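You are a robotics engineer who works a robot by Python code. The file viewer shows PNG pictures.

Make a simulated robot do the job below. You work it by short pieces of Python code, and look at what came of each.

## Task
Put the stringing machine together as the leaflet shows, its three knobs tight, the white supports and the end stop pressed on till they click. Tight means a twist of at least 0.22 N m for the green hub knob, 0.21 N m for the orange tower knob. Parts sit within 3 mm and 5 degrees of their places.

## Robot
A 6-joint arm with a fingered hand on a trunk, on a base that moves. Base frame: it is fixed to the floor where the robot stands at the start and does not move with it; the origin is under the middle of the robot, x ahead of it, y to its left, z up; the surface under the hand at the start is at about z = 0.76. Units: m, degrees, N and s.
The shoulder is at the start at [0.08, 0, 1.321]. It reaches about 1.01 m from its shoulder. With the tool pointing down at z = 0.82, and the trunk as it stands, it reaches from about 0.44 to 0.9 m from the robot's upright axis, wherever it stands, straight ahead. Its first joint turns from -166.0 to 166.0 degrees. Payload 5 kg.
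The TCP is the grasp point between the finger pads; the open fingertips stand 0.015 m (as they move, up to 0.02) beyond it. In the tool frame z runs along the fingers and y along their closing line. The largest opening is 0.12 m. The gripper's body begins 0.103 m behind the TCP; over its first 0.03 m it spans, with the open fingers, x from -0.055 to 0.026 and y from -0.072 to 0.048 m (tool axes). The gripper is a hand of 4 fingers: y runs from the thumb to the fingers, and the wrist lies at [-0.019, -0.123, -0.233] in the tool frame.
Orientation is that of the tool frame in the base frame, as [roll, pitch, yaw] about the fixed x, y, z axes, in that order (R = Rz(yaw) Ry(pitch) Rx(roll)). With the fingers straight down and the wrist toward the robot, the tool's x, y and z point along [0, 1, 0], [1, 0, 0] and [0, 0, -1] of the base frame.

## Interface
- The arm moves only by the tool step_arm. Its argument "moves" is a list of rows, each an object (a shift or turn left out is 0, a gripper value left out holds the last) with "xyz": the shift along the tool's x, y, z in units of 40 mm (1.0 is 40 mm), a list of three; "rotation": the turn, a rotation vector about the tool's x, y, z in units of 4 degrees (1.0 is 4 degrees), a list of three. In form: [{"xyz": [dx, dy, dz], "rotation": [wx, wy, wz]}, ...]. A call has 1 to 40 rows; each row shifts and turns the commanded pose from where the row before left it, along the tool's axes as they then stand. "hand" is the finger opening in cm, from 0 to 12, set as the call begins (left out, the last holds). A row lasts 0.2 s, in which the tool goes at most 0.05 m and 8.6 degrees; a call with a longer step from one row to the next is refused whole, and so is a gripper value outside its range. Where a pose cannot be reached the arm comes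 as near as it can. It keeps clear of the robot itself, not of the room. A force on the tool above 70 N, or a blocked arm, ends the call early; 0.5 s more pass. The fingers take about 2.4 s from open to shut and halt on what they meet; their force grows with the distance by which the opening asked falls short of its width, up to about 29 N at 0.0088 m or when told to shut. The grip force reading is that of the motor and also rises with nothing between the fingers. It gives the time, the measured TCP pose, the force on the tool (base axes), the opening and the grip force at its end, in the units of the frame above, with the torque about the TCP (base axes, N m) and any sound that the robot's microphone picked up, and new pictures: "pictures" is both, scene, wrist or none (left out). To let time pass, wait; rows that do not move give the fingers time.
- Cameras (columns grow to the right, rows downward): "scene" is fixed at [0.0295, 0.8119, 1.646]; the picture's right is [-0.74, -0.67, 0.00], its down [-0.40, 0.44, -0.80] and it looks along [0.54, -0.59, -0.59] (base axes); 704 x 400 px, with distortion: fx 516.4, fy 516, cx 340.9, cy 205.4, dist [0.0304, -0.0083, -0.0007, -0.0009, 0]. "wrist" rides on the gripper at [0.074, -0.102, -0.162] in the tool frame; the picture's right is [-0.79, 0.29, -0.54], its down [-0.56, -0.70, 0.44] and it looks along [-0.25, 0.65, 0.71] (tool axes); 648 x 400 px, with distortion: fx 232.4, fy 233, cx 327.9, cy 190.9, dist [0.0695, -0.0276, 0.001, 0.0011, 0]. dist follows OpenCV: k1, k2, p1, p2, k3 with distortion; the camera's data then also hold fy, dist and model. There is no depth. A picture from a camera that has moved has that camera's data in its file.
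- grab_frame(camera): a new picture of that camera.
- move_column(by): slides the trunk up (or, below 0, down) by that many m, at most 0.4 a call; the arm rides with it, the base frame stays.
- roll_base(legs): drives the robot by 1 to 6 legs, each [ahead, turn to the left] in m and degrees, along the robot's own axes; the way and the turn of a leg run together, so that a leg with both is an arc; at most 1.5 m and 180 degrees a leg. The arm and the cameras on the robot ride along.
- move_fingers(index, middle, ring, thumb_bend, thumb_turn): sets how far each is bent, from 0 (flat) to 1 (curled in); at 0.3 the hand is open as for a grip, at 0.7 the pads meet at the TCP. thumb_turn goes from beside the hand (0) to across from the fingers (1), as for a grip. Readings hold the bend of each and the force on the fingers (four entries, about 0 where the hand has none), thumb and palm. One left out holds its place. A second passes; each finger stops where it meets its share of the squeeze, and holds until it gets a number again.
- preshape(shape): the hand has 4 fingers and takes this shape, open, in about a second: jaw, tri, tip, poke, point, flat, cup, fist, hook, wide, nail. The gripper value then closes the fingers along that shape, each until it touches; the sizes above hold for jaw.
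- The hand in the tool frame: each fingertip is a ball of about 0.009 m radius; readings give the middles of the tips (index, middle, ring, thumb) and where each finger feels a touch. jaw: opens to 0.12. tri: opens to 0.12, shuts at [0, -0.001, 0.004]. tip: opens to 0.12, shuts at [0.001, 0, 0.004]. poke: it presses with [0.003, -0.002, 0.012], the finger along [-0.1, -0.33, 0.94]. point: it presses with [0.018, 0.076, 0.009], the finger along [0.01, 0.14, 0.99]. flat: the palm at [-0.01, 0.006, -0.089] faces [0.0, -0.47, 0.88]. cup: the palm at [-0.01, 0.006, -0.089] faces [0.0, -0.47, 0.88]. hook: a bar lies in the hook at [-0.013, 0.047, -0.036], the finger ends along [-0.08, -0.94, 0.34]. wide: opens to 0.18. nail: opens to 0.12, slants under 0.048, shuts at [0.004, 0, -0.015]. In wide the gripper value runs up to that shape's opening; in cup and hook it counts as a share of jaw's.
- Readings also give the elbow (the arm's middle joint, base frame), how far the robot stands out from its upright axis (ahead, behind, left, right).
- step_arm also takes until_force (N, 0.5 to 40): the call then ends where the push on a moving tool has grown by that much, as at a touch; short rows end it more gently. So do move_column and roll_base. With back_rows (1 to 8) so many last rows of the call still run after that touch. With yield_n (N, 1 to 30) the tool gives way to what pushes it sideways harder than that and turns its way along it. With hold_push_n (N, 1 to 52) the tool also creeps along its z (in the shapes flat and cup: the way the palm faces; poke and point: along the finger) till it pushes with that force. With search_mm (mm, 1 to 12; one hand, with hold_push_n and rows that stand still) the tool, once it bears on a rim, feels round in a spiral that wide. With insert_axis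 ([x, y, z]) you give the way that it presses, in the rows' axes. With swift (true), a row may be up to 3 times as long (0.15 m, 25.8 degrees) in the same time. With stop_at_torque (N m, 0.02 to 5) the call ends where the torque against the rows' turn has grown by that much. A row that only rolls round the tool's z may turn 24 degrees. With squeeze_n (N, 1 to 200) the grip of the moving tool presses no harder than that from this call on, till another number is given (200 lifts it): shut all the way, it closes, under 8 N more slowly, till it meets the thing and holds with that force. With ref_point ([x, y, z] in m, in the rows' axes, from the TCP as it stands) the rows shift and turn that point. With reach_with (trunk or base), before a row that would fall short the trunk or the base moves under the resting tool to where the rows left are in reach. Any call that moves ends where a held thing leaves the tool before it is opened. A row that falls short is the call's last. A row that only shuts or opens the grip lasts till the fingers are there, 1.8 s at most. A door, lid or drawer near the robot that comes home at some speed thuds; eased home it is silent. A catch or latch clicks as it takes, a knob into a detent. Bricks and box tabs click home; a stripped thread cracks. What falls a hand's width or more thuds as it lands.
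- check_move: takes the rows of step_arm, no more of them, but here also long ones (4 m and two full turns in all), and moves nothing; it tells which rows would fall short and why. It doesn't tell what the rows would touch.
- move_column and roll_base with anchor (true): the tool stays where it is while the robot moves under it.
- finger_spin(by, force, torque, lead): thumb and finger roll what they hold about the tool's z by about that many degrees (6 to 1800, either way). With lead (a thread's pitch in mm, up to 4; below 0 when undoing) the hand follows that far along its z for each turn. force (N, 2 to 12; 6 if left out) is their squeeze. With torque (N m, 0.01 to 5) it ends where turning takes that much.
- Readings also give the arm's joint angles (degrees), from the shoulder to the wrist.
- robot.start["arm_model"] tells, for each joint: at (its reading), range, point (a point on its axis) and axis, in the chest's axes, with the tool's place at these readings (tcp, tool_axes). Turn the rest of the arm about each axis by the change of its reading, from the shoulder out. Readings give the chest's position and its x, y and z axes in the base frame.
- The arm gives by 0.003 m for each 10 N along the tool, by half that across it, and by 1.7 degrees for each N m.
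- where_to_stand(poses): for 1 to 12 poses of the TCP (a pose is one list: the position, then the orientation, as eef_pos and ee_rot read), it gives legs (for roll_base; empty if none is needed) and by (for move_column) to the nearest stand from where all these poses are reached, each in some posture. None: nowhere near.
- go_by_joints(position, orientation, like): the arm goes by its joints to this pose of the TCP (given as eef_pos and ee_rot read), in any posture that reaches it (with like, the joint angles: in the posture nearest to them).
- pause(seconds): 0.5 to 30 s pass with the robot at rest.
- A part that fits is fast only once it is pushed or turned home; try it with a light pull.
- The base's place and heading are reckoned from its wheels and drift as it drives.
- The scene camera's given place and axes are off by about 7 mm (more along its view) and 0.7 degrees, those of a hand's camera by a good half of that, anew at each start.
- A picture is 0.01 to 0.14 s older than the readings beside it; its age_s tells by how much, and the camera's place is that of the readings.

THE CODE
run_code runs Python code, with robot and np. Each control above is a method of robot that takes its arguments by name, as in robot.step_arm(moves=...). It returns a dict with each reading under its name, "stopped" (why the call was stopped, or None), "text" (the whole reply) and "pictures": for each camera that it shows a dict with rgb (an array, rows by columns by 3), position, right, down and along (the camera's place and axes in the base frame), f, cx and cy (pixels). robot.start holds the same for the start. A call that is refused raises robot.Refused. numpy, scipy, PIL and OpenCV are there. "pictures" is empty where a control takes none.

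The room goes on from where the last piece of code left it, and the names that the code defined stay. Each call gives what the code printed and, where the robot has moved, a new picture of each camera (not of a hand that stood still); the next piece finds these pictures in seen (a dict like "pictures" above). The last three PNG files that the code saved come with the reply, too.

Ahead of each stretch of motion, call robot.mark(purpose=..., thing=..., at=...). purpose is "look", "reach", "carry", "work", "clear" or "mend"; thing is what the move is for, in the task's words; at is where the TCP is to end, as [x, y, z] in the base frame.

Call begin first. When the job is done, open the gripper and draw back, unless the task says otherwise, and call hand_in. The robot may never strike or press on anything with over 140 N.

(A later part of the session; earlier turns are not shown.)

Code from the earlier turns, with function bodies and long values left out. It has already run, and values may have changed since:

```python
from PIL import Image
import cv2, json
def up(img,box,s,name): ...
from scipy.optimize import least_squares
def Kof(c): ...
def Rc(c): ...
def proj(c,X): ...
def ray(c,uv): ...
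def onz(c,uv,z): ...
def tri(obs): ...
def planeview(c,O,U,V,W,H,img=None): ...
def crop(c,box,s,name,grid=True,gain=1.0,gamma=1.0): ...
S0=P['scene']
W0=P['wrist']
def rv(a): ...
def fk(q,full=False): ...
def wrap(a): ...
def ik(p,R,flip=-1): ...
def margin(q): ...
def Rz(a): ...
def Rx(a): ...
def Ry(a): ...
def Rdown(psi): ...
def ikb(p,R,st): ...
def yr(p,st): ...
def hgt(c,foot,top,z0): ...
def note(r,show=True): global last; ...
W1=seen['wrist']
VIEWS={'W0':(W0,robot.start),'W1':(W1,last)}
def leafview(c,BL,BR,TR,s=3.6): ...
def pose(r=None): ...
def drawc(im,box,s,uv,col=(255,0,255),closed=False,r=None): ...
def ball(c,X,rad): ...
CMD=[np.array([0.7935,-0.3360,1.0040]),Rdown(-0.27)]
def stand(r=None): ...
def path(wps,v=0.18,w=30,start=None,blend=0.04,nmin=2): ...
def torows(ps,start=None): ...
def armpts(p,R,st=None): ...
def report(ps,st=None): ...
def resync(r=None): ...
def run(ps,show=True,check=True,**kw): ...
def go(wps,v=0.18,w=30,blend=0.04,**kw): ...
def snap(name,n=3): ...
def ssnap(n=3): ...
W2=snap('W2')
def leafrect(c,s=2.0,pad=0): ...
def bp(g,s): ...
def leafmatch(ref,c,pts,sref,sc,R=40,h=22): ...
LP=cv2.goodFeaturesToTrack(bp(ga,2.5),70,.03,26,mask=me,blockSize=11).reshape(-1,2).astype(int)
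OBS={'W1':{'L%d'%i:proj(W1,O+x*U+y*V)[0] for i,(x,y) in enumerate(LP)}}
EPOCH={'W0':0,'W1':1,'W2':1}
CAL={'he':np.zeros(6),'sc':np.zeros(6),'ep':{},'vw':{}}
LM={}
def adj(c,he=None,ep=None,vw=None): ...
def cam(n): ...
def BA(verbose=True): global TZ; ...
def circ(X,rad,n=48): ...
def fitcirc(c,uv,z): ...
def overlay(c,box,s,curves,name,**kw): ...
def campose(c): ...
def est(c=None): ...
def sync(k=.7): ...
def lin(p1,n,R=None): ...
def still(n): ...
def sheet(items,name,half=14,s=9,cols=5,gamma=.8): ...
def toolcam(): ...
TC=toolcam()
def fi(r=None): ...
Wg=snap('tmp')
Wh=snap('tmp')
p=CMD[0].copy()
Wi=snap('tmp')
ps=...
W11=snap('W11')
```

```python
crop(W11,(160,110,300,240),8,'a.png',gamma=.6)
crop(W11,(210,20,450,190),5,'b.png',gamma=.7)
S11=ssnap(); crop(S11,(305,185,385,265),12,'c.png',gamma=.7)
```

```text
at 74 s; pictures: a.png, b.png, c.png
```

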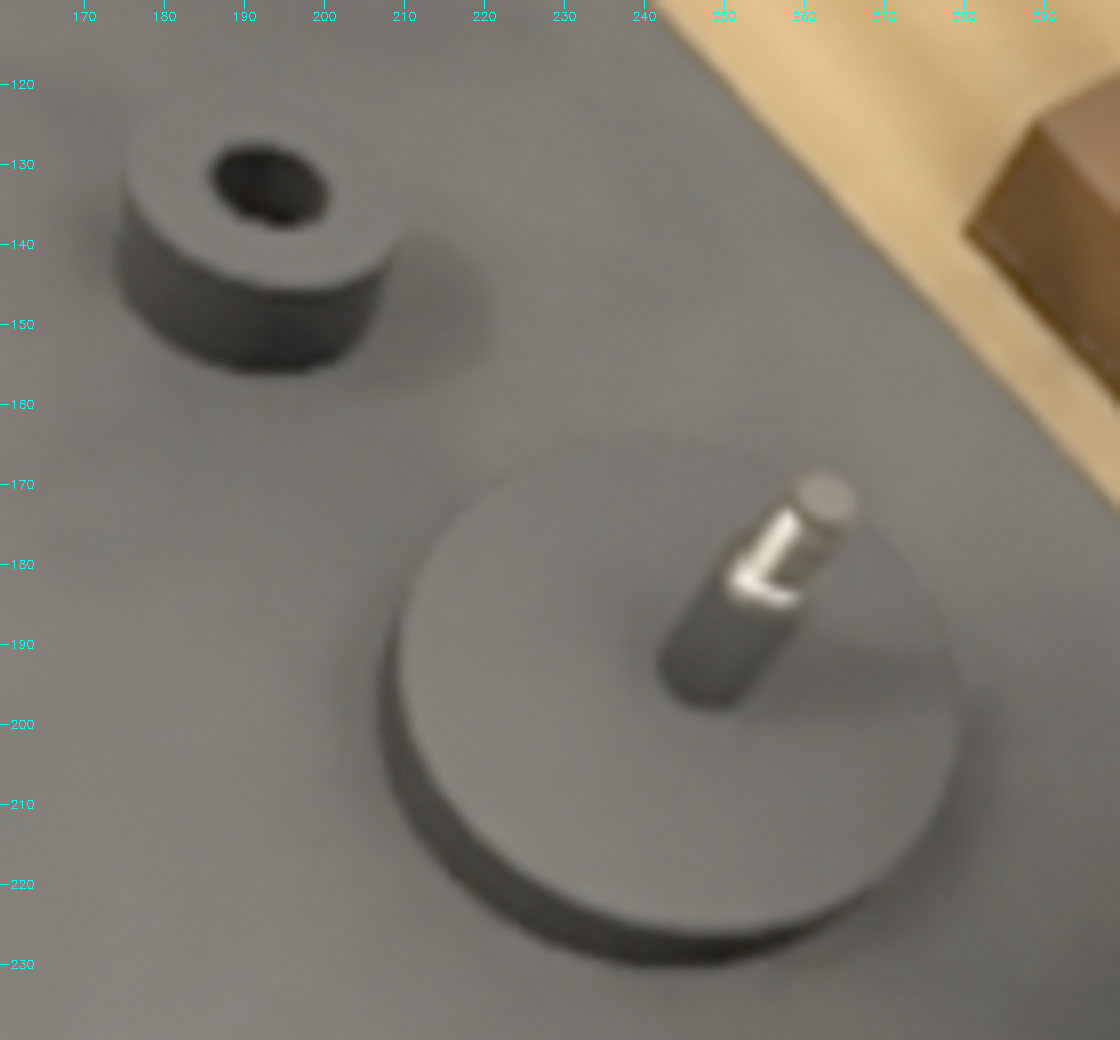

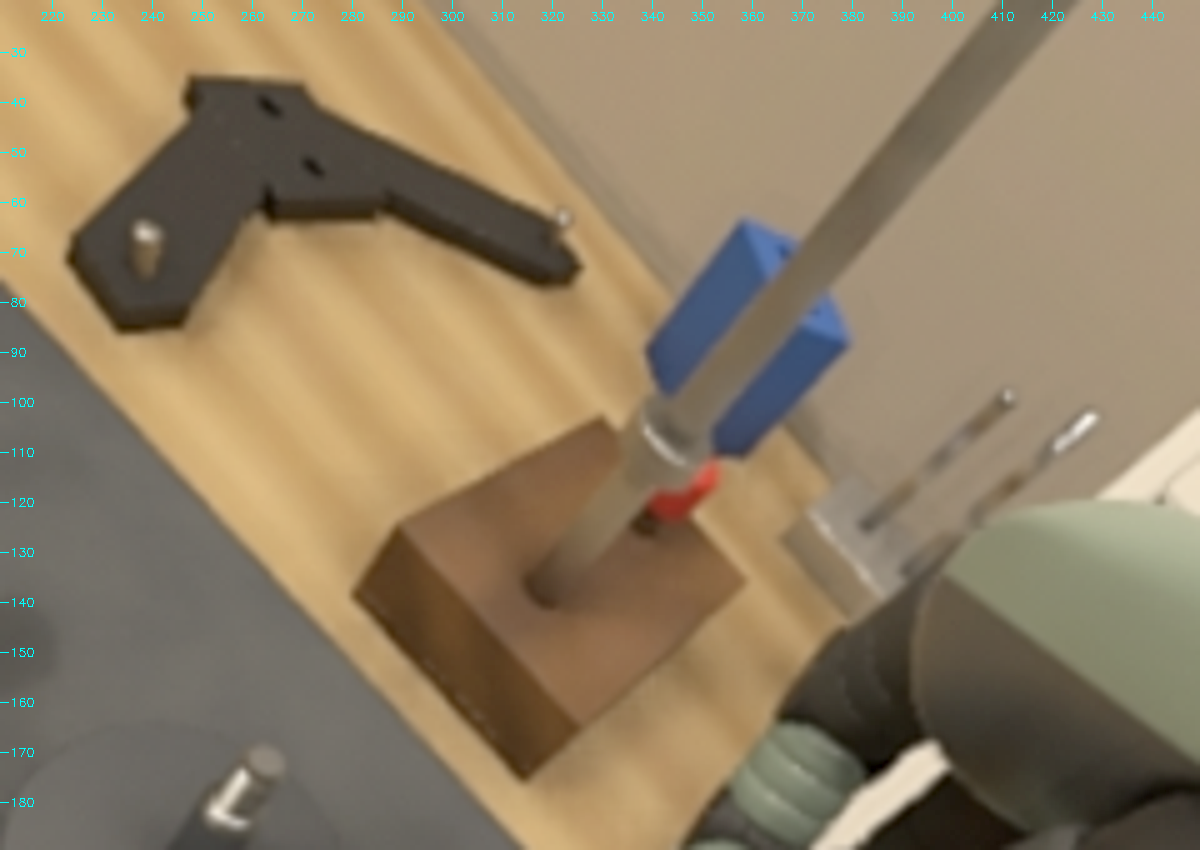

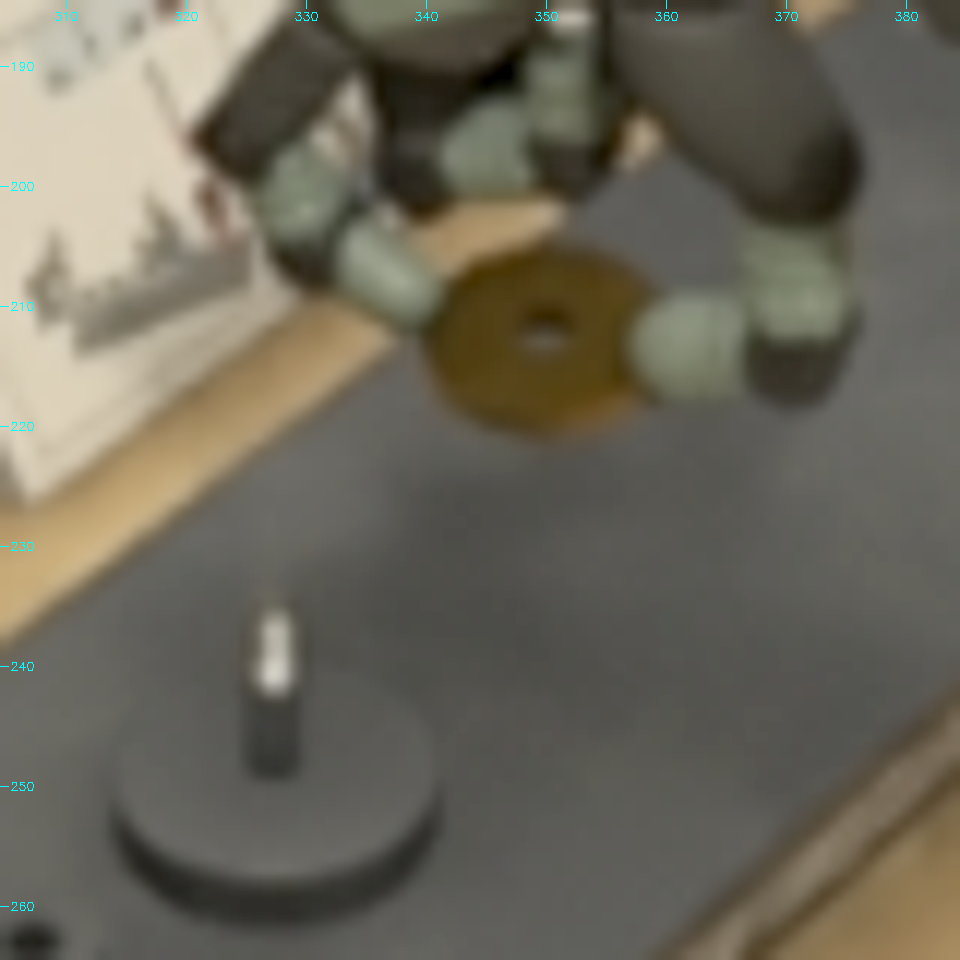

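```python
OBS['W11']={'socket':(193.2,132.7),'hubtip':(262.6,171.6),'hubfoot':(247.3,192.8),'rodfoot':(318.6,136.8),'aLh1':(263.2,40.6),'aLh2':(272.1,52.7),'aLp1':(238.7,66.3),'aLp2':(322,62.8),'barp1':(411.3,99),'barp2':(427.8,102.8),'blkFL':(289.2,124.6),'blkFR':(325.8,164.6),'blkBL':(330,102.8),'blueLt1':(358.2,63.3),'blueLt2':(379.6,88.2),'leafTL':(525.3,38.2),'or2':(43.3,342.3)}
OBS['S0'].update({'hubtip':(327.4,235.2),'aLh1':(192.6,262.5),'aLh2':(202,257.6),'aLp1':(237,267.2),'aLp2':(194,229.3),'barp1':(233.7,173.2),'barp2':(240.2,163.7),'blkFL':(274.3,242.6),'blkFR':(295,227.7),'blkBL':(242.3,224.7),'blueLt1':(202.3,202.7),'blueLt2':(222.4,199.8),'leafTL':(260,126),'or2':(377.1,288.1)})
OBS['W0'].update({'hubtip':(64,16.5),'blkFL':(110.8,7.2),'blkFR':(157.3,38.3)})
OBS['W11'].update(leafmatch(W1,W11,LP,1.5,1.5))
sheet([('W11',k,OBS['W11'][k]) for k in('leafTL','or2')]+[('W11',k,proj(cam('W11'),LM[k])[0]) for k in('leafBR','or1')]+[('S0','leafTL',(260,126))],'a.png')
BA()
```

```text
he mm [-4.  -0.4  0.8] deg [-0.11 -0.08  0.21] sd [0.5 0.6 1.7] [0.12 0.11 0.13]
sc mm [  1.5  -1.1 -17.3] deg [ 0.12  0.19 -0.04] TZ 0.764 0.0027 {0: array([-6.35, -3.9 , -0.24])}
W1 80 rms 0.44 [('L50', np.float64(1.5)), ('or1', np.float64(2.1)), ('washer', np.float64(1.3)), ('leafBR', np.float64(2.1))] [ 0.1 -0.7  0.7]
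W2 26 rms 1.73 [('L12', np.float64(1.5)), ('L30', np.float64(1.5)), ('L50', np.float64(4.1)), ('L59', np.float64(2.7)), ('or1', np.float64(5.6)), ('washer', np.float64(2.4)), ('leafBR', np.float64(3.2))] [2.6 0.5 0.3]
W0 78 rms 0.18 [] [ 0.  -0.  -0.4]
S0 46 rms 1.11 [('blueLt2', np.float64(7.1))] 
W3 13 rms 0.4 [] [-0.8 -0.4 -0.3]
W4 12 rms 0.4 [] [ 0.6 -0.1  0.3]
W5 9 rms 0.12 [] [-0.8  0.1 -0.8]
W6 9 rms 0.12 [] [-0.2  1.4  0.3]
W7 9 rms 0.09 [] [ 0.2 -0.3  0.3]
W8 10 rms 0.1 [] [-0.7 -0.1 -0.2]
W9 10 rms 0.14 [] [ 0.7 -0.3 -0.7]
W10 11 rms 0.46 [('L50', np.float64(1.4))] [-0.5  0.3  0.7]
W11 17 rms 0.26 [] [ 0.1 -0.  -0.3]
  aLh1 [0.93   0.3539 0.7755] [2.7 1.6 2.2]
  aLh2 [0.9282 0.3272 0.7752] [2.7 1.5 2.2]
  aLp1 [0.8252 0.297  0.7861] [2.3 1.4 2.1]
  aLp2 [1.0247 0.2809 0.7873] [3.1 1.5 2.3]
  armh1 [ 0.7176 -0.4483  0.7733] [1.2 1.8 3.1]
  armpin [ 0.7386 -0.3436  0.7843] [1.3 1.1 2.2]
  barp1 [1.0658 0.1038 0.8629] [3.5 1.4 2.1]
  barp2 [1.067  0.077  0.8807] [3.6 1.5 2. ]
  baseBR [ 0.7951 -0.2703  0.7979] [1.2 0.8 1.7]
  basecorner [ 0.6304 -0.2827  0.7949] [2.  1.6 2.9]
  blkBL [0.9349 0.1894 0.7982] [2.8 1.3 2.2]
  blkFL [0.8172 0.1814 0.797 ] [2.1 1.2 1.9]
  blkFR [0.823  0.1034 0.7971] [2.  1.  1.9]
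  blueLt1 [1.0502 0.2273 0.8334] [3.2 1.4 2.1]
  blueLt2 [1.0472 0.1624 0.835 ] [3.5 1.6 2.3]
  hubfoot [0.6858 0.1233 0.8151] [1.6 1.  1.8]
  hubtip [0.6849 0.1227 0.8596] [1.6 0.9 1.7]
  leafBL [0.8304 0.0534 0.7665] [2.1 1.2 2. ]
  leafBR [ 0.8554 -0.3665  0.7638] [1.1 0.8 1.8]
  leafTL [0.9778 0.062  1.0282] [2.9 1.2 1.5]
  leafTR [ 1.003  -0.3556  1.0296] [3.  1.5 1.7]
  or1 [ 0.8139 -0.3044  0.7842] [1.1 0.8 1.8]
  or2 [0.5304 0.1166 0.7788] [1.4 1.  2.3]
  pinA [ 0.7071 -0.2138  0.821 ] [1.2 0.9 1.8]
  pinB [ 0.7087 -0.2401  0.8211] [1.2 0.9 1.9]
  redhole [ 0.5946 -0.3584  0.8511] [2.2 2.4 3.5]
  rodfoot [0.8485 0.1444 0.7996] [2.1 1.1 1.9]
  socket [0.6803 0.1977 0.8211] [1.7 1.2 1.9]
  wB [ 0.8151 -0.4276  0.7975] [1.2 1.2 2.6]
  w_r [ 0.6166 -0.6095  0.7883] [4.4 9.3 7.8]
  washer [ 0.9029 -0.4253  0.7677] [0.8 0.7 0.7]
at 74 s; pictures: a.png
```

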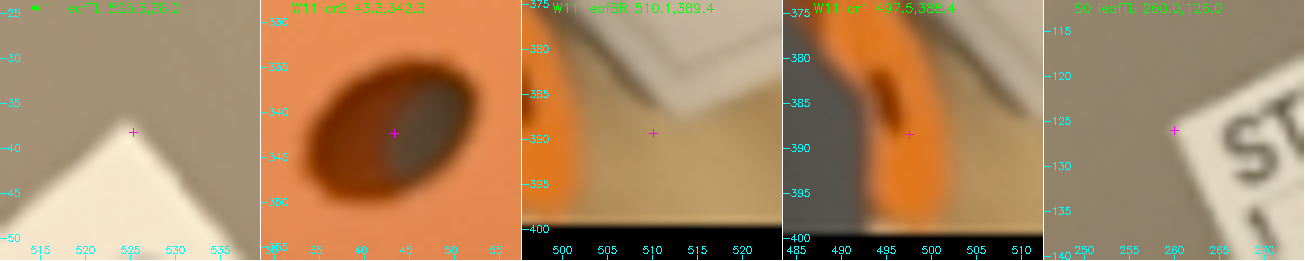

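```python
OBS['W11'].update({'leafTL':(524.8,37),'leafBR':(513,387.3),'or1':(493.6,385.3)}); OBS['W11'].pop('or1')
OBS['W11'].pop('blueLt2');OBS['S0'].pop('blueLt2')
BLf,BR,TRc=LM['leafBL'].copy(),LM['leafBR'].copy(),LM['leafTR'].copy()
isL=lambda k:k[0]=='L' and k[1].isdigit()
cams={v:cam(v) for v in OBS}
for v in OBS: OBS[v]={k:x for k,x in OBS[v].items() if not isL(k)}
LM={k:x for k,x in LM.items() if not isL(k)}
LREF=cams['W1']
ga,ma,(O,U,V)=leafrect(LREF); me=cv2.erode(ma.astype(np.uint8),np.ones((47,47),np.uint8),borderValue=0)
LP=cv2.goodFeaturesToTrack(bp(ga,2.5),60,.02,24,mask=me,blockSize=11).reshape(-1,2).astype(int)
OBS['W1'].update({'L%d'%i:proj(LREF,O+x*U+y*V)[0] for i,(x,y) in enumerate(LP)})
for v in list(OBS):
    if v=='W1': continue
    if v in('W5','W6','W7','W8','W10'): OBS.pop(v); continue
    b={'S0':(4.5,1),'W0':(3.5,1),'W11':(1.5,1.5)}.get(v,(1.5,3))
    OBS[v].update(leafmatch(LREF,cams[v],LP,*b,R=15))
CAL['vw']={}
BA()
```

```text
he mm [-3.7 -1.8  2.8] deg [-0.56 -0.15  0.3 ] sd [0.5 0.5 1.7] [0.11 0.1  0.12]
sc mm [-3.8 -2.5 -8.4] deg [ 0.07  0.5  -0.09] TZ 0.7633 0.0026 {0: array([-6.22, -1.9 , -0.24])}
W1 70 rms 0.1 [] [-0.5 -0.3  0.7]
W2 24 rms 0.15 [] [-0.1  0.5 -0.1]
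W0 68 rms 0.12 [] [-0.  -0.  -0.1]
S0 90 rms 0.2 [] 
W3 12 rms 0.15 [] [-0.6 -0.1 -0.3]
W4 12 rms 0.07 [] [0.6 0.2 0.7]
W9 9 rms 0.11 [] [ 0.8 -0.  -0.7]
W11 17 rms 0.19 [] [-0.  -0.3 -0.3]
  aLh1 [0.9303 0.3506 0.7734] [2.4 1.5 2.1]
  aLh2 [0.9283 0.3241 0.7732] [2.4 1.4 2.1]
  aLp1 [0.8257 0.2945 0.7847] [2.1 1.4 2. ]
  aLp2 [1.0244 0.2776 0.7848] [2.8 1.4 2.2]
  armh1 [ 0.7153 -0.4471  0.7737] [1.2 1.8 3. ]
  armpin [ 0.7367 -0.3428  0.7841] [1.3 1.1 2.2]
  barp1 [1.065  0.1012 0.86  ] [3.2 1.4 2. ]
  barp2 [1.0662 0.0746 0.8778] [3.2 1.4 2. ]
  baseBR [ 0.7932 -0.2701  0.7974] [1.2 0.8 1.7]
  basecorner [ 0.6294 -0.2812  0.7952] [1.9 1.6 2.9]
  blkBL [0.9345 0.187  0.7963] [2.6 1.2 2.1]
  blkFL [0.8172 0.1796 0.796 ] [2.  1.1 1.9]
  blkFR [0.8227 0.102  0.7961] [2.  1.  1.9]
  blueLt1 [1.0498 0.2242 0.8306] [2.9 1.4 2.1]
  hubfoot [0.6864 0.1226 0.8146] [1.6 1.  1.8]
  hubtip [0.6857 0.1222 0.8589] [1.6 0.9 1.7]
  leafBL [0.8296 0.0523 0.7657] [2.  1.2 2. ]
  leafBR [ 0.8551 -0.3658  0.7664] [1.2 0.8 1.7]
  leafTL [0.9762 0.0619 1.0256] [2.6 1.1 1.5]
  leafTR [ 1.0018 -0.3558  1.0267] [2.9 1.4 1.7]
  or1 [ 0.8154 -0.3035  0.7802] [1.2 0.8 1.7]
  or2 [0.5314 0.1168 0.7792] [1.5 1.  2.2]
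  pinA [ 0.7061 -0.2133  0.8207] [1.2 0.8 1.8]
  pinB [ 0.7076 -0.2395  0.8207] [1.2 0.9 1.9]
  redhole [ 0.5937 -0.3564  0.8514] [2.1 2.3 3.4]
  rodfoot [0.8482 0.1427 0.7984] [2.  1.1 1.8]
  socket [0.6812 0.1967 0.8207] [1.7 1.2 1.8]
  wB [ 0.8125 -0.4269  0.7972] [1.2 1.2 2.5]
  w_r [ 0.6135 -0.6048  0.7903] [4.1 8.8 7.3]
  washer [ 0.9021 -0.4247  0.768 ] [0.8 0.7 0.7]
at 74 s; pictures: none, as the robot has not moved
```

```python
TC=toolcam()
def curvefit(c,model,pts,x0,sig=None,prior=None):
    "model(x)-> list of 3D polylines; pts: list of pixel lists, one for each polyline"
    def f(x):
        r=[]
        for X,uv in zip(model(x),pts):
            if not len(uv): continue
            Q=proj(c,X); A=Q[:-1];D=Q[1:]-A
            for p in np.array(uv,float):
                t=np.clip(((p-A)*D).sum(1)/((D*D).sum(1)+1e-12),0,1); E=p-A-t[:,None]*D; i=np.argmin((E*E).sum(1))
                r.append((D[i,0]*E[i,1]-D[i,1]*E[i,0])/(np.linalg.norm(D[i])+1e-12)/.4)
        if sig is not None: r+=list((x-np.array(x0))/np.array(sig))
        return np.array(r)
    s=least_squares(f,x0,x_scale=sig if sig is not None else 1.); return s.x,np.sqrt(np.mean(s.fun**2))*.4,np.sqrt(np.diag(np.linalg.inv(s.jac.T@s.jac)))
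def wm(x):
    R=Ry(x[3])@Rx(x[4]); return [(circ([0,0,z],r_)@R.T)+x[:3] for z,r_ in((0,.026),(0,.0065),(.008,.0065),(.008,.026))]
x,e,sd=curvefit(TC,wm,[[(333,210.7),(322,214.5),(314.5,225),(311.7,238),(314,252),(358,219.5),(363,229),(347,273),(356,270.5)],[(340,231.5),(348.3,240.5),(342,247.5),(333.7,238.5)],[(336,234.3),(341,237.5),(344.3,244)],[(308.5,240),(311.5,253)]],[-.003,0,-.008,10,0],[.003,.001,.002,20,3])
print(x,e,sd); WX=x
t=dict(TC);t['rgb']=W11['rgb']; overlay(t,(300,195,375,280),10,wm(x),'a.png',gamma=.7)
```

```text
[-0.0031 -0.0007 -0.0078 -7.9677 -5.6851] 0.461584658521332 [0.0004 0.0004 0.0007 1.0786 1.0761]
at 74 s; pictures: a.png
```

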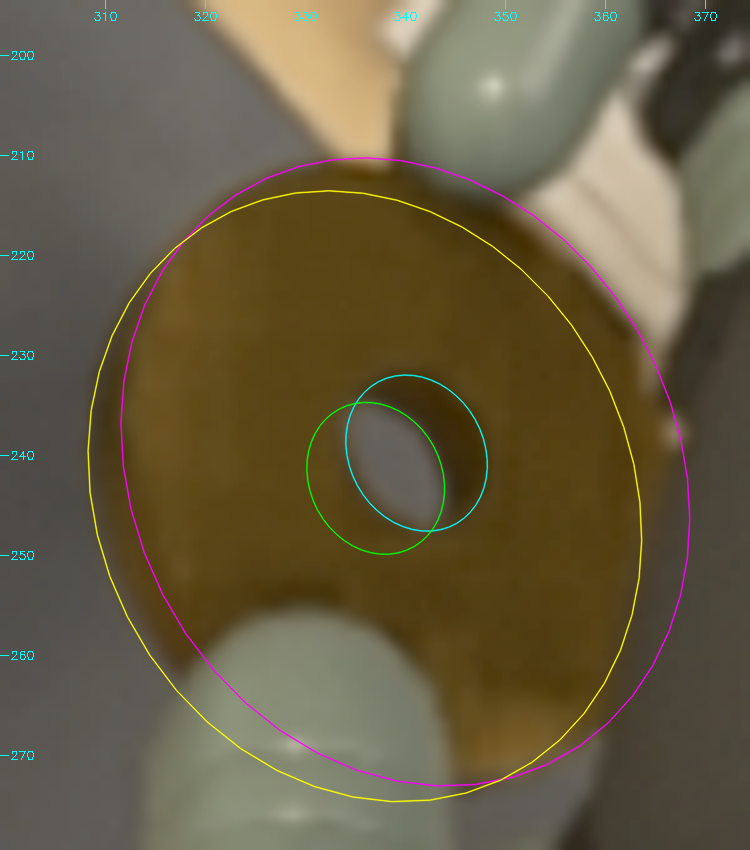

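```python
HW=WX[:3]+Ry(WX[3])@Rx(WX[4])@[0,0,.005]
Rw=Rdown(25)@Ry(5)@Rx(2); H=LM['hubtip']
T=np.array([H[0],H[1],.869])-Rw@HW
ps=path([(T+[0,-.02,.004],Rw),(T,Rw)],v=.09,blend=.01); report(ps); run(ps); fi()
W12=snap('W12');EPOCH['W12']=1;print(sync())
c=cam('W12'); p,R=campose(W12)
overlay(c,(270,190,380,300),9,[p+X@R.T for X in wm(WX)[1:3]]+[circ(H,.004),circ(LM['hubfoot'],.006)],'a.png',gamma=.6)
```

```text
rows 8 joint margin 6 at 0 low elbow (np.float64(0.912), [0.328, -0.075]) end q [-23.8592  -6.0539 136.0052   4.9385 -94.9273   2.1254]
t 75.7 pos [0.6825, 0.1271, 0.8669] rot [-178.1, -5.1, 115.1] F [-0.2, -0.4, -1.2] T [0.01, -0.02, 0.01] w 0.0408 ff 10.4 q [-24.0, -6.2, 0.0, 136.4, 4.9, -95.1, 2.3] stop None
{'touch': [[-0.0031, 0.0236, -0.0067], None, None, [-0.0023, -0.0249, -0.0053]], "joints allow a turn about the tool's z of": [50.0, -60.0]}
   meas-cmd mm [-1.6  1.2  0.4] deg [ 0.13 -0.05  0.09]
   tips [0.0035, 0.0301, -0.0133] [-0.011, -0.0031, -0.0696] [0.0027, -0.0314, -0.0164] forces [10.0, 0.1, 0.1, 0.1, 10.0, 0.0] bend [0.67, 1.0, 1.0, 0.46, 1.0]
[-1.3  1.1  0.5]
at 76 s; pictures: scene, wrist, a.png
```

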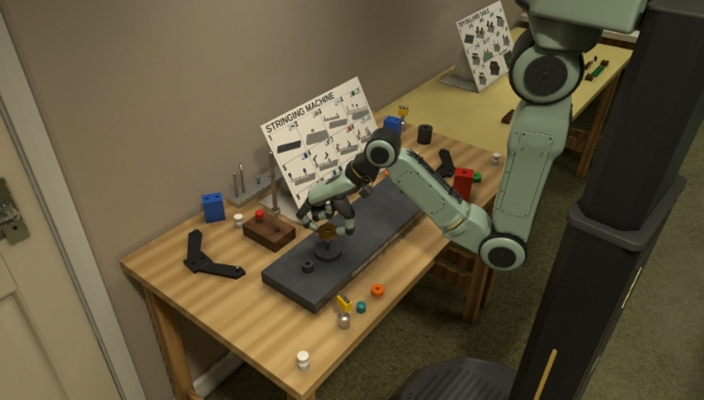

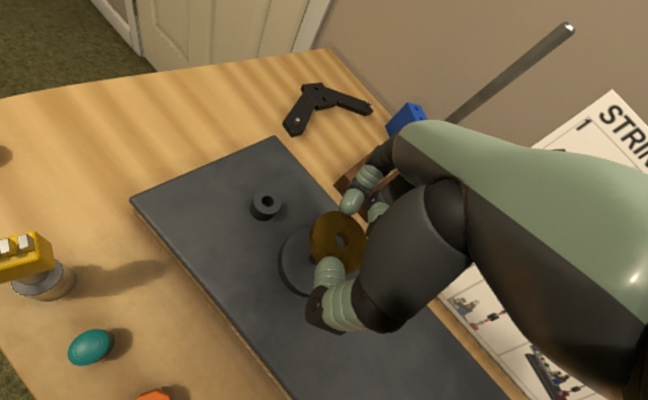

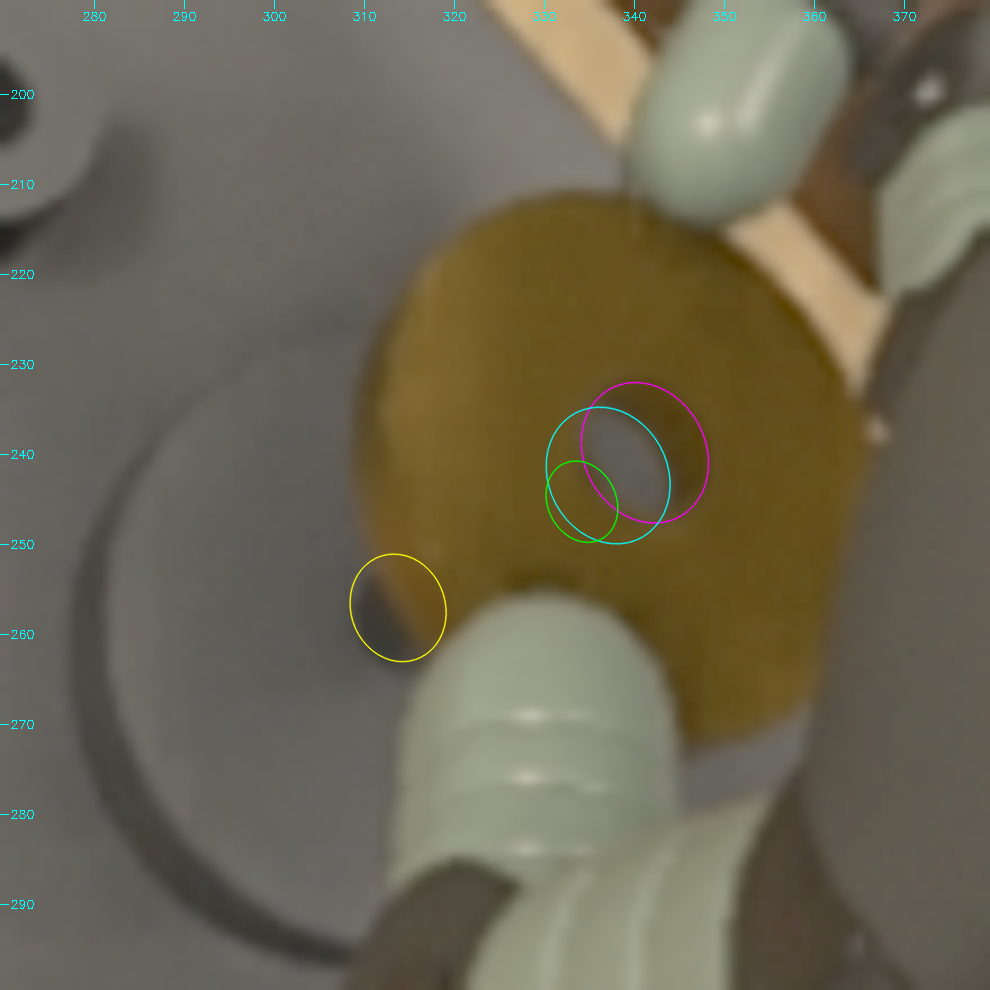

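```python
ks=['socket','aLh1','aLh2','aLp1','aLp2','leafTL']
sheet([('W12',k,proj(cam('W12'),LM[k])[0]) for k in ks]+[('W12','baseFL',(130,200)),('W12','baseBL',(274,136)),('W12','rodtop',(568,28)),('W12','teal',(90,346)),('W11','baseFL',(19,118)),('W11','baseBL',(209,75)),('S0','baseFL',(314,304.5)),('S0','baseBL',(261,271)),('W12','tblBL',(329,48))],'a.png',half=10,s=11)
```

```text
at 76 s; pictures: a.png
```

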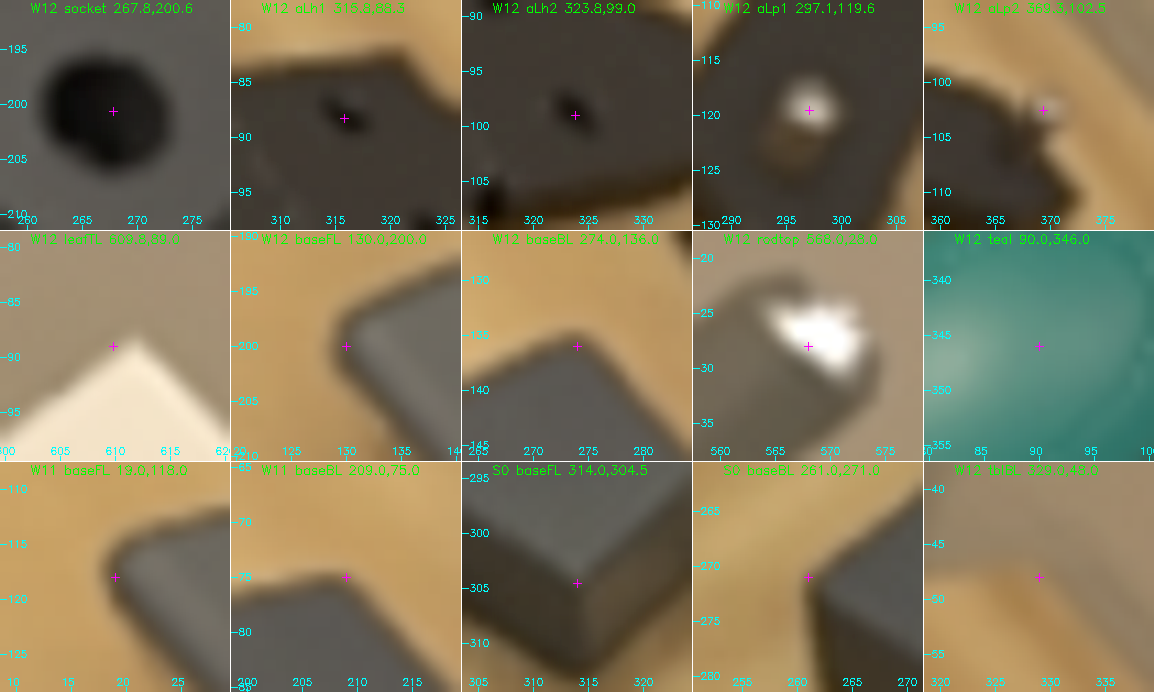

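```python
OBS['W12']={'socket':(267.3,200.9),'aLh1':(315.6,87.9),'aLh2':(323.7,98.7),'aLp1':(297.1,119.4),'aLp2':(369.6,102.3),'leafTL':(611.9,88.1),'hubfoot':(313.6,258.1),'baseFL':(128,199),'baseBL':(274.2,134.4),'rodtop':(568.8,27.5)}
OBS['W11'].update({'baseFL':(16.8,116.5),'baseBL':(208.8,74.4)}); OBS['S0'].update({'baseFL':(314,304.2),'baseBL':(260.8,271.2),'rodtop':(270.3,152.2)})
BA(False); print(CAL['he'][:3]*1e3,np.degrees(CAL['he'][3:]),CAL['vw']['W12'][:3]*1e3,LM['hubtip'],LM['hubfoot'],LM['rodtop'])
def truepose(n):
    c=VIEWS[n][0]; return campose(adj(c,None,CAL['ep'].get(EPOCH[n]),CAL['vw'].get(n)))
p,R=truepose('W12'); print('hole now',p+R@HW,'cmd',CMD[0]-p)
CMD[0],CMD[1]=p,R
H=(LM['hubtip']+LM['hubfoot'])/2
T=np.array([H[0],H[1],.864])-R@HW
run(lin(T,2),show=False)
r=run(lin(T-[0,0,.046],16),until_force=2.5); fi(); print(est()[0]+R@HW)
```

```text
[-3.4222 -1.5214  2.79  ] [-0.5008 -0.2137  0.3122] [ 0.5202  0.0713 -0.4403] [0.6851 0.1219 0.8595] [0.6855 0.1222 0.8154] [0.8462 0.1414 1.0351]
hole now [0.6851 0.1233 0.8691] cmd [-0.0003 -0.0003  0.0003]
{'touch': [[-0.0037, 0.0234, -0.0072], None, None, [-0.0018, -0.0253, -0.0057]], "joints allow a turn about the tool's z of": [50.0, -60.0]}
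t 79.0 pos [0.684, 0.1243, 0.8409] rot [-178.1, -5.2, 115.1] F [0.4, 1.0, 0.1] T [0.01, 0.02, 0.01] w 0.041 ff 10.4 q [-23.4, -8.6, 0.0, 133.5, 5.3, -89.8, 1.3] stop stopped in row 10: the force on the tool changed by as much as was asked; the commanded pose now lies on the row's line, as far along as the tool got
{'touch': [[-0.0029, 0.0245, -0.0065], None, None, [-0.0016, -0.0251, -0.0066]], "joints allow a turn about the tool's z of": [60.0, -70.0], 'stopped in row 10': "the force on the tool changed by as much as was asked; the commanded pose now lies on the row's line, as far along as the tool got"}
   tips [0.0029, 0.0298, -0.0145] [-0.011, -0.0031, -0.0696] [0.0027, -0.0314, -0.0164] forces [10.5, 0.0, 0.0, 0.0, 9.0, 0.0] bend [0.67, 1.0, 1.0, 0.46, 1.0]
[0.6854 0.1209 0.8434]
at 79 s; pictures: scene, wrist
```

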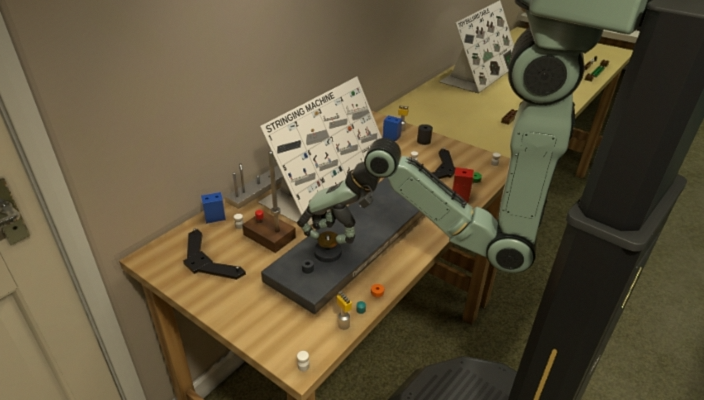

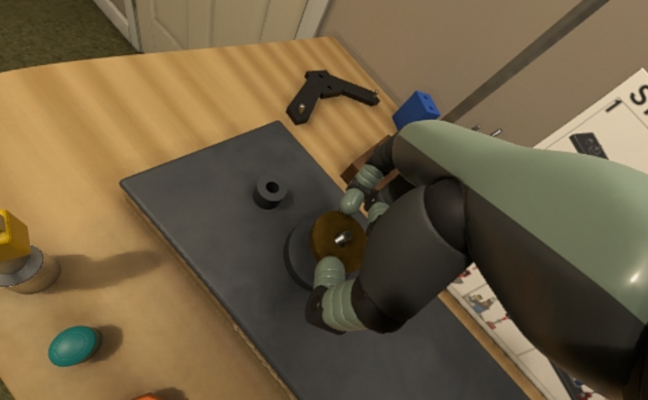

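```python
W13=snap('W13');EPOCH['W13']=1
c=cam('W13'); p,R=campose(W13)
overlay(c,(315,215,365,265),18,[p+X@R.T for X in wm(WX)[1:3]]+[circ(LM['hubtip'],.004)],'a.png',gamma=.6)
print(p+R@HW)
```

```text
[0.6853 0.1211 0.8434]
at 79 s; pictures: a.png
```

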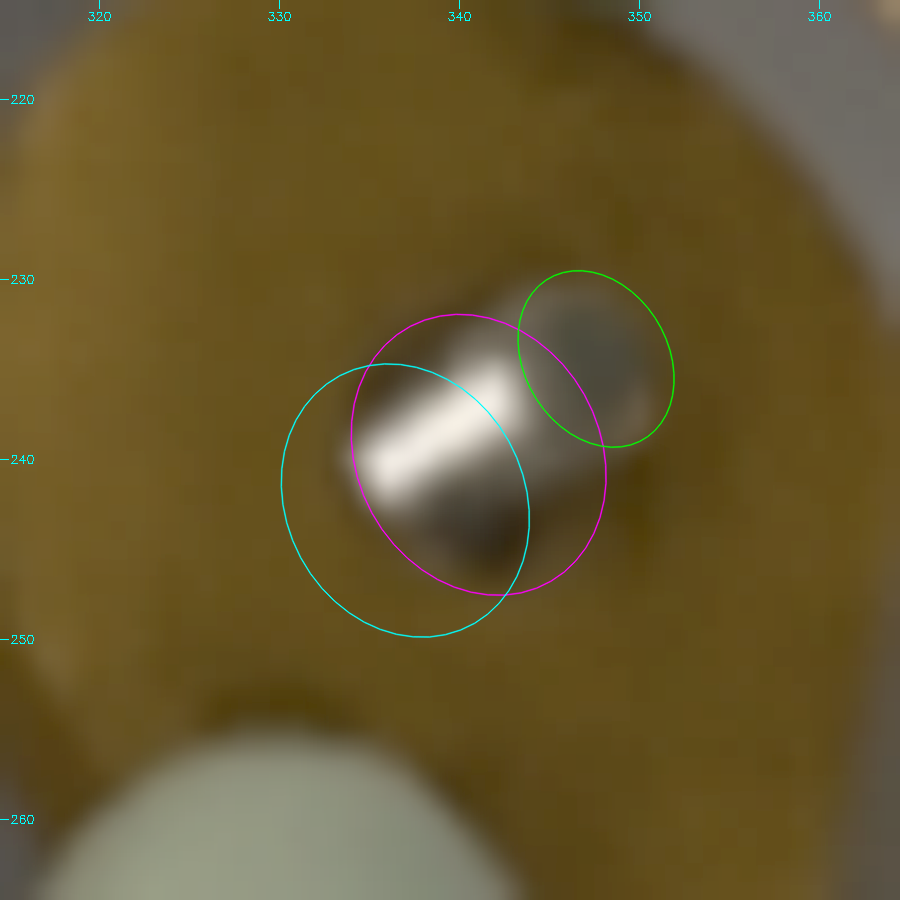

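```python
CMD[0],CMD[1]=est(W13)
T=CMD[0]+[-.0002,.0016,.0005]
ps=lin(T,1)+[(T-[0,0,.003*k],CMD[1]) for k in range(1,11)]
r=run(ps,until_force=4); fi(); print(est()[0]+CMD[1]@HW)
```

```text
t 81.9 pos [0.6839, 0.1256, 0.8142] rot [-178.2, -5.2, 115.1] F [1.5, -0.7, 0.7] T [0.03, -0.04, 0.0] w 0.0412 ff 10.2 q [-23.6, -10.4, 0.0, 130.1, 5.2, -84.6, 1.1] stop stopped in row 11: the force on the tool changed by as much as was asked; the commanded pose now lies on the row's line, as far along as the tool got
{'touch': [[-0.0015, 0.0237, -0.0082], [-0.0038, -0.0017, -0.0428], None, [-0.0013, -0.0268, -0.0066]], "joints allow a turn about the tool's z of": [60.0, -80.0], 'stopped in row 11': "the force on the tool changed by as much as was asked; the commanded pose now lies on the row's line, as far along as the tool got"}
   tips [0.0028, 0.0289, -0.0151] [-0.0109, -0.0023, -0.0703] [0.0019, -0.0318, -0.0162] forces [11.1, 0.3, 0.0, 0.1, 9.5, 0.1] bend [0.68, 1.0, 1.0, 0.46, 1.0]
[0.6862 0.122  0.8163]
at 82 s; pictures: scene, wrist
```

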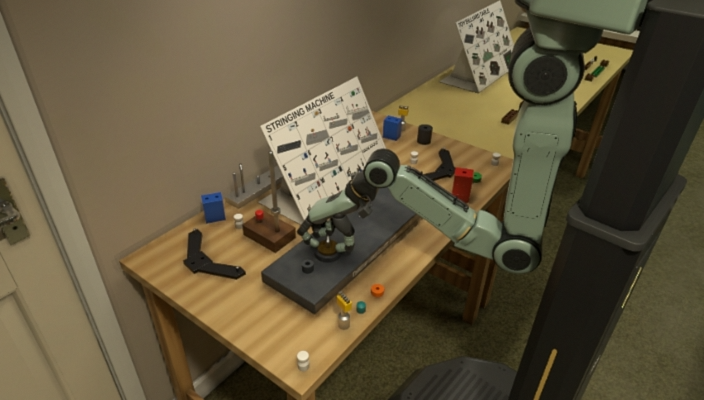

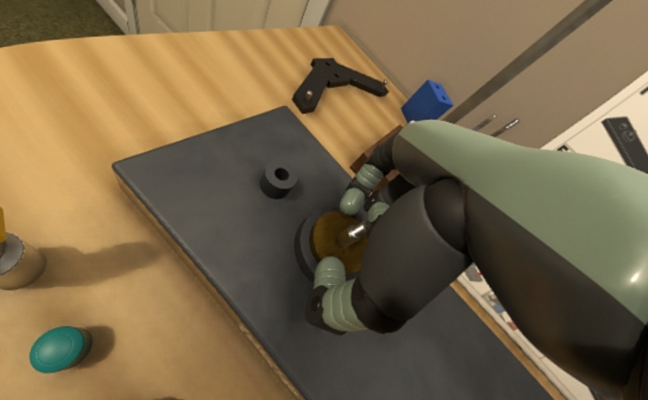

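```python
W14=snap('W14');EPOCH['W14']=1
crop(W12,(110,0,400,140),4.5,'a.png',gamma=.7)
crop(W14,(380,60,560,160),7,'b.png',gamma=.7)
crop(W2,(270,80,420,190),8,'c.png',gamma=.6)
```

```text
at 82 s; pictures: a.png, b.png, c.png
```

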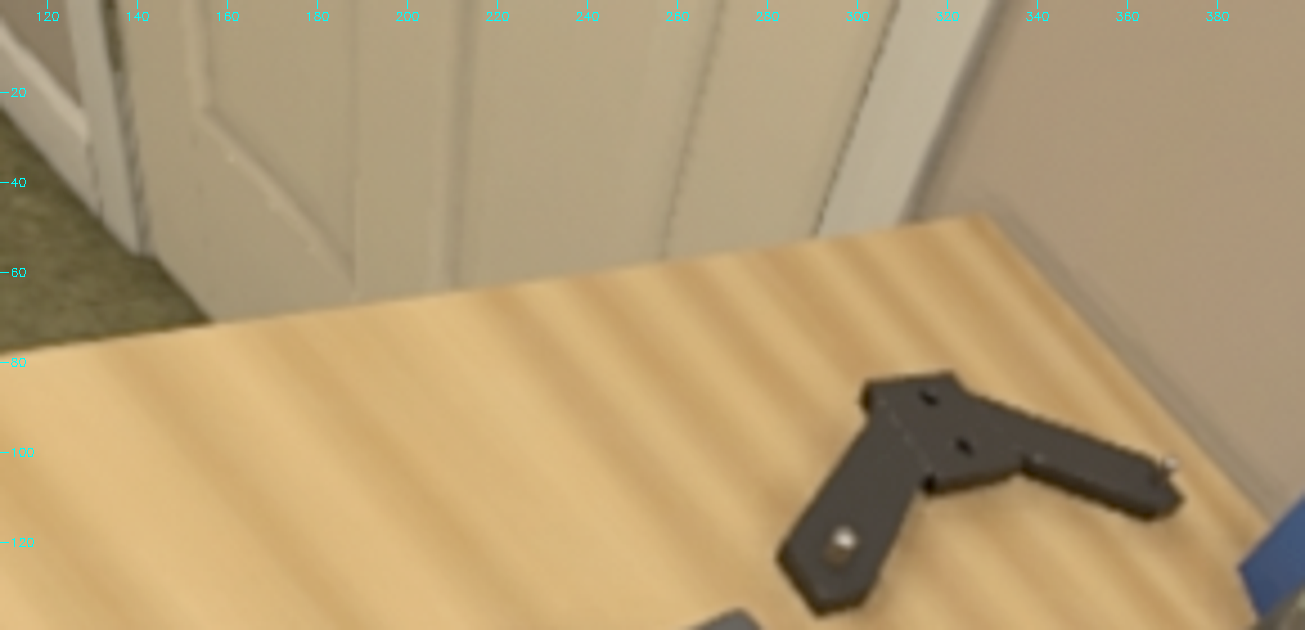

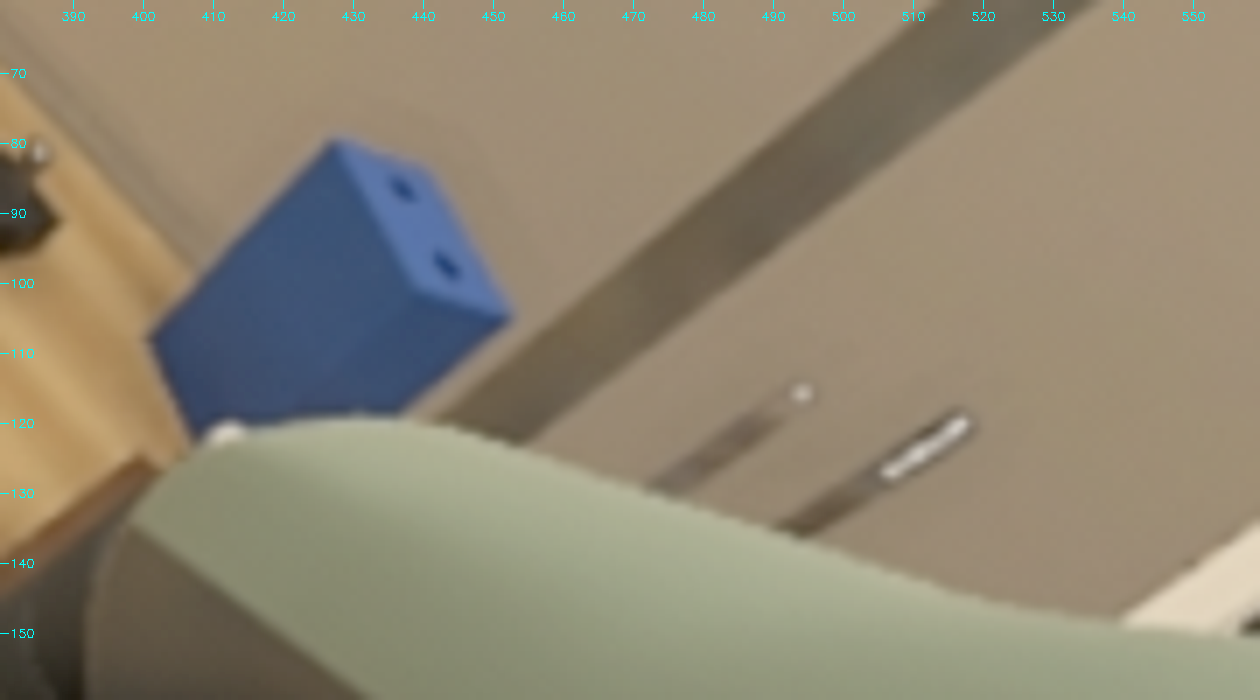

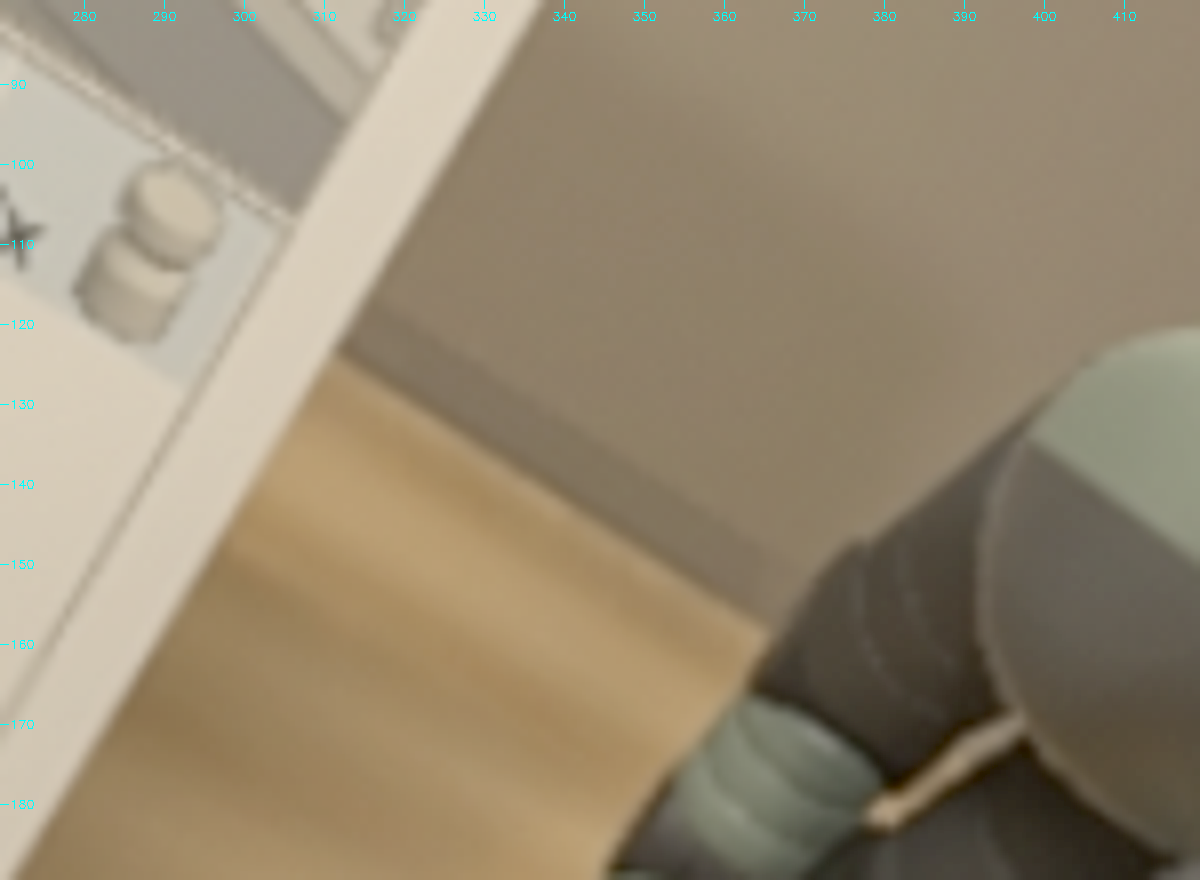

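```python
SC=cam('S0')
print('W2 edge',onz(cam('W2'),[(312,124),(365,158.5)],.76),'band',onz(cam('W2'),[(318,117.5),(368,150.5)],.76))
print('W12 edge',onz(cam('W12'),[(329.5,47),(389,115)],.76),'band',onz(cam('W12'),[(333,44.5),(392,110)],.76))
print('S0 edge',onz(SC,[(120,261.5),(200,211),(372,111)],.76),'band',onz(SC,[(119,254),(198,205)],.76))
print('W12 floor',onz(cam('W12'),[(110,23),(132,49),(139,56),(144,56.5),(157,71)],0))
print('S0 skirting',onz(SC,[(244,369.5),(205,398)],0))
def vline(obs):
    A=[];b=[]
    for c,uv in obs:
        d=ray(c,uv); n=np.array([d[1],-d[0]]);n/=np.linalg.norm(n); A.append(n);b.append(n@c['position'][:2])
    return np.linalg.lstsq(np.array(A),np.array(b),rcond=None)[0]
print('casing R front edge',vline([(cam('W12'),(330,0)),(cam('W12'),(309,49)),(SC,(46.5,130)),(SC,(146,399))]))
print('casing L',vline([(cam('W12'),(309,0)),(cam('W12'),(291,52)),(SC,(14,130)),(SC,(126,399))]))
print('table',onz(SC,[(303,396),(523,163),(120,261.5)],.76))
print('bar',onz(SC,[(236.5,196),(243.3,191.5),(258,183),(269,176),(224,196),(238,203.3)],.776),onz(SC,[(238,207.5),(258,201.7),(280,189.5)],.761))
print('barW11',onz(cam('W11'),[(370.3,121.5),(379.5,114.5),(382.3,124.3)],.776),onz(cam('W11'),[(366,127.3),(379,142.5)],.76))
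print('blueR',onz(SC,[(382.5,137),(396,140),(400,133)],.76),'clampR',hgt(SC,(401.8,129),(403,107),.76),'weight',hgt(SC,(423.5,141.5),(425,127),.76))
crop(S0,(360,85,440,150),13,'a.png',gamma=.7)
crop(W0,(390,250,648,400),4,'b.png',gamma=.7)
```

```text
W2 edge [[ 1.1443 -0.3886  0.76  ]
 [ 1.1509 -0.5152  0.76  ]] band [[ 1.1711 -0.3939  0.76  ]
 [ 1.1789 -0.5188  0.76  ]]
W12 edge [[1.0952 0.4638 0.76  ]
 [1.0986 0.2429 0.76  ]] band [[1.1161 0.4708 0.76  ]
 [1.1252 0.2509 0.76  ]]
S0 edge [[ 1.0828  0.4624  0.76  ]
 [ 1.1102  0.2013  0.76  ]
 [ 1.1519 -0.631   0.76  ]] band [[1.1108 0.4495 0.76  ]
 [1.1385 0.1878 0.76  ]]
W12 floor [[1.0291 1.6008 0.    ]
 [1.0371 1.4187 0.    ]
 [1.0434 1.3704 0.    ]
 [1.0627 1.3653 0.    ]
 [1.0694 1.2658 0.    ]]
S0 skirting [[ 1.0897  0.1591  0.    ]
 [ 1.1     0.3279 -0.    ]]
casing R front edge [1.0933 0.5128]
casing L [1.0951 0.5653]
table [[ 0.4684  0.4239  0.76  ]
 [ 0.5432 -0.667   0.76  ]
 [ 1.0828  0.4624  0.76  ]]
bar [[ 1.0727  0.0972  0.776 ]
 [ 1.076   0.069   0.776 ]
 [ 1.0783  0.01    0.776 ]
 [ 1.0828 -0.0384  0.776 ]
 [ 1.0996  0.1217  0.776 ]
 [ 1.041   0.1174  0.776 ]] [[ 1.0422  0.1186  0.761 ]
 [ 1.0213  0.0611  0.761 ]
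 [ 1.0201 -0.0253  0.761 ]]
barW11 [[1.0437 0.1241 0.776 ]
 [1.0976 0.1262 0.776 ]
 [1.0779 0.1038 0.776 ]] [[1.0427 0.1214 0.76  ]
 [1.0443 0.0769 0.76  ]]
blueR [[ 0.9937 -0.4953  0.76  ]
 [ 0.9451 -0.5103  0.76  ]
 [ 0.9654 -0.5612  0.76  ]] clampR (array([ 0.9787, -0.5901,  0.76  ]), np.float64(0.087), array([0.7, 0.1])) weight (array([ 0.8671, -0.5666,  0.76  ]), np.float64(0.0565), array([0.2, 0.1]))
at 82 s; pictures: a.png, b.png
```

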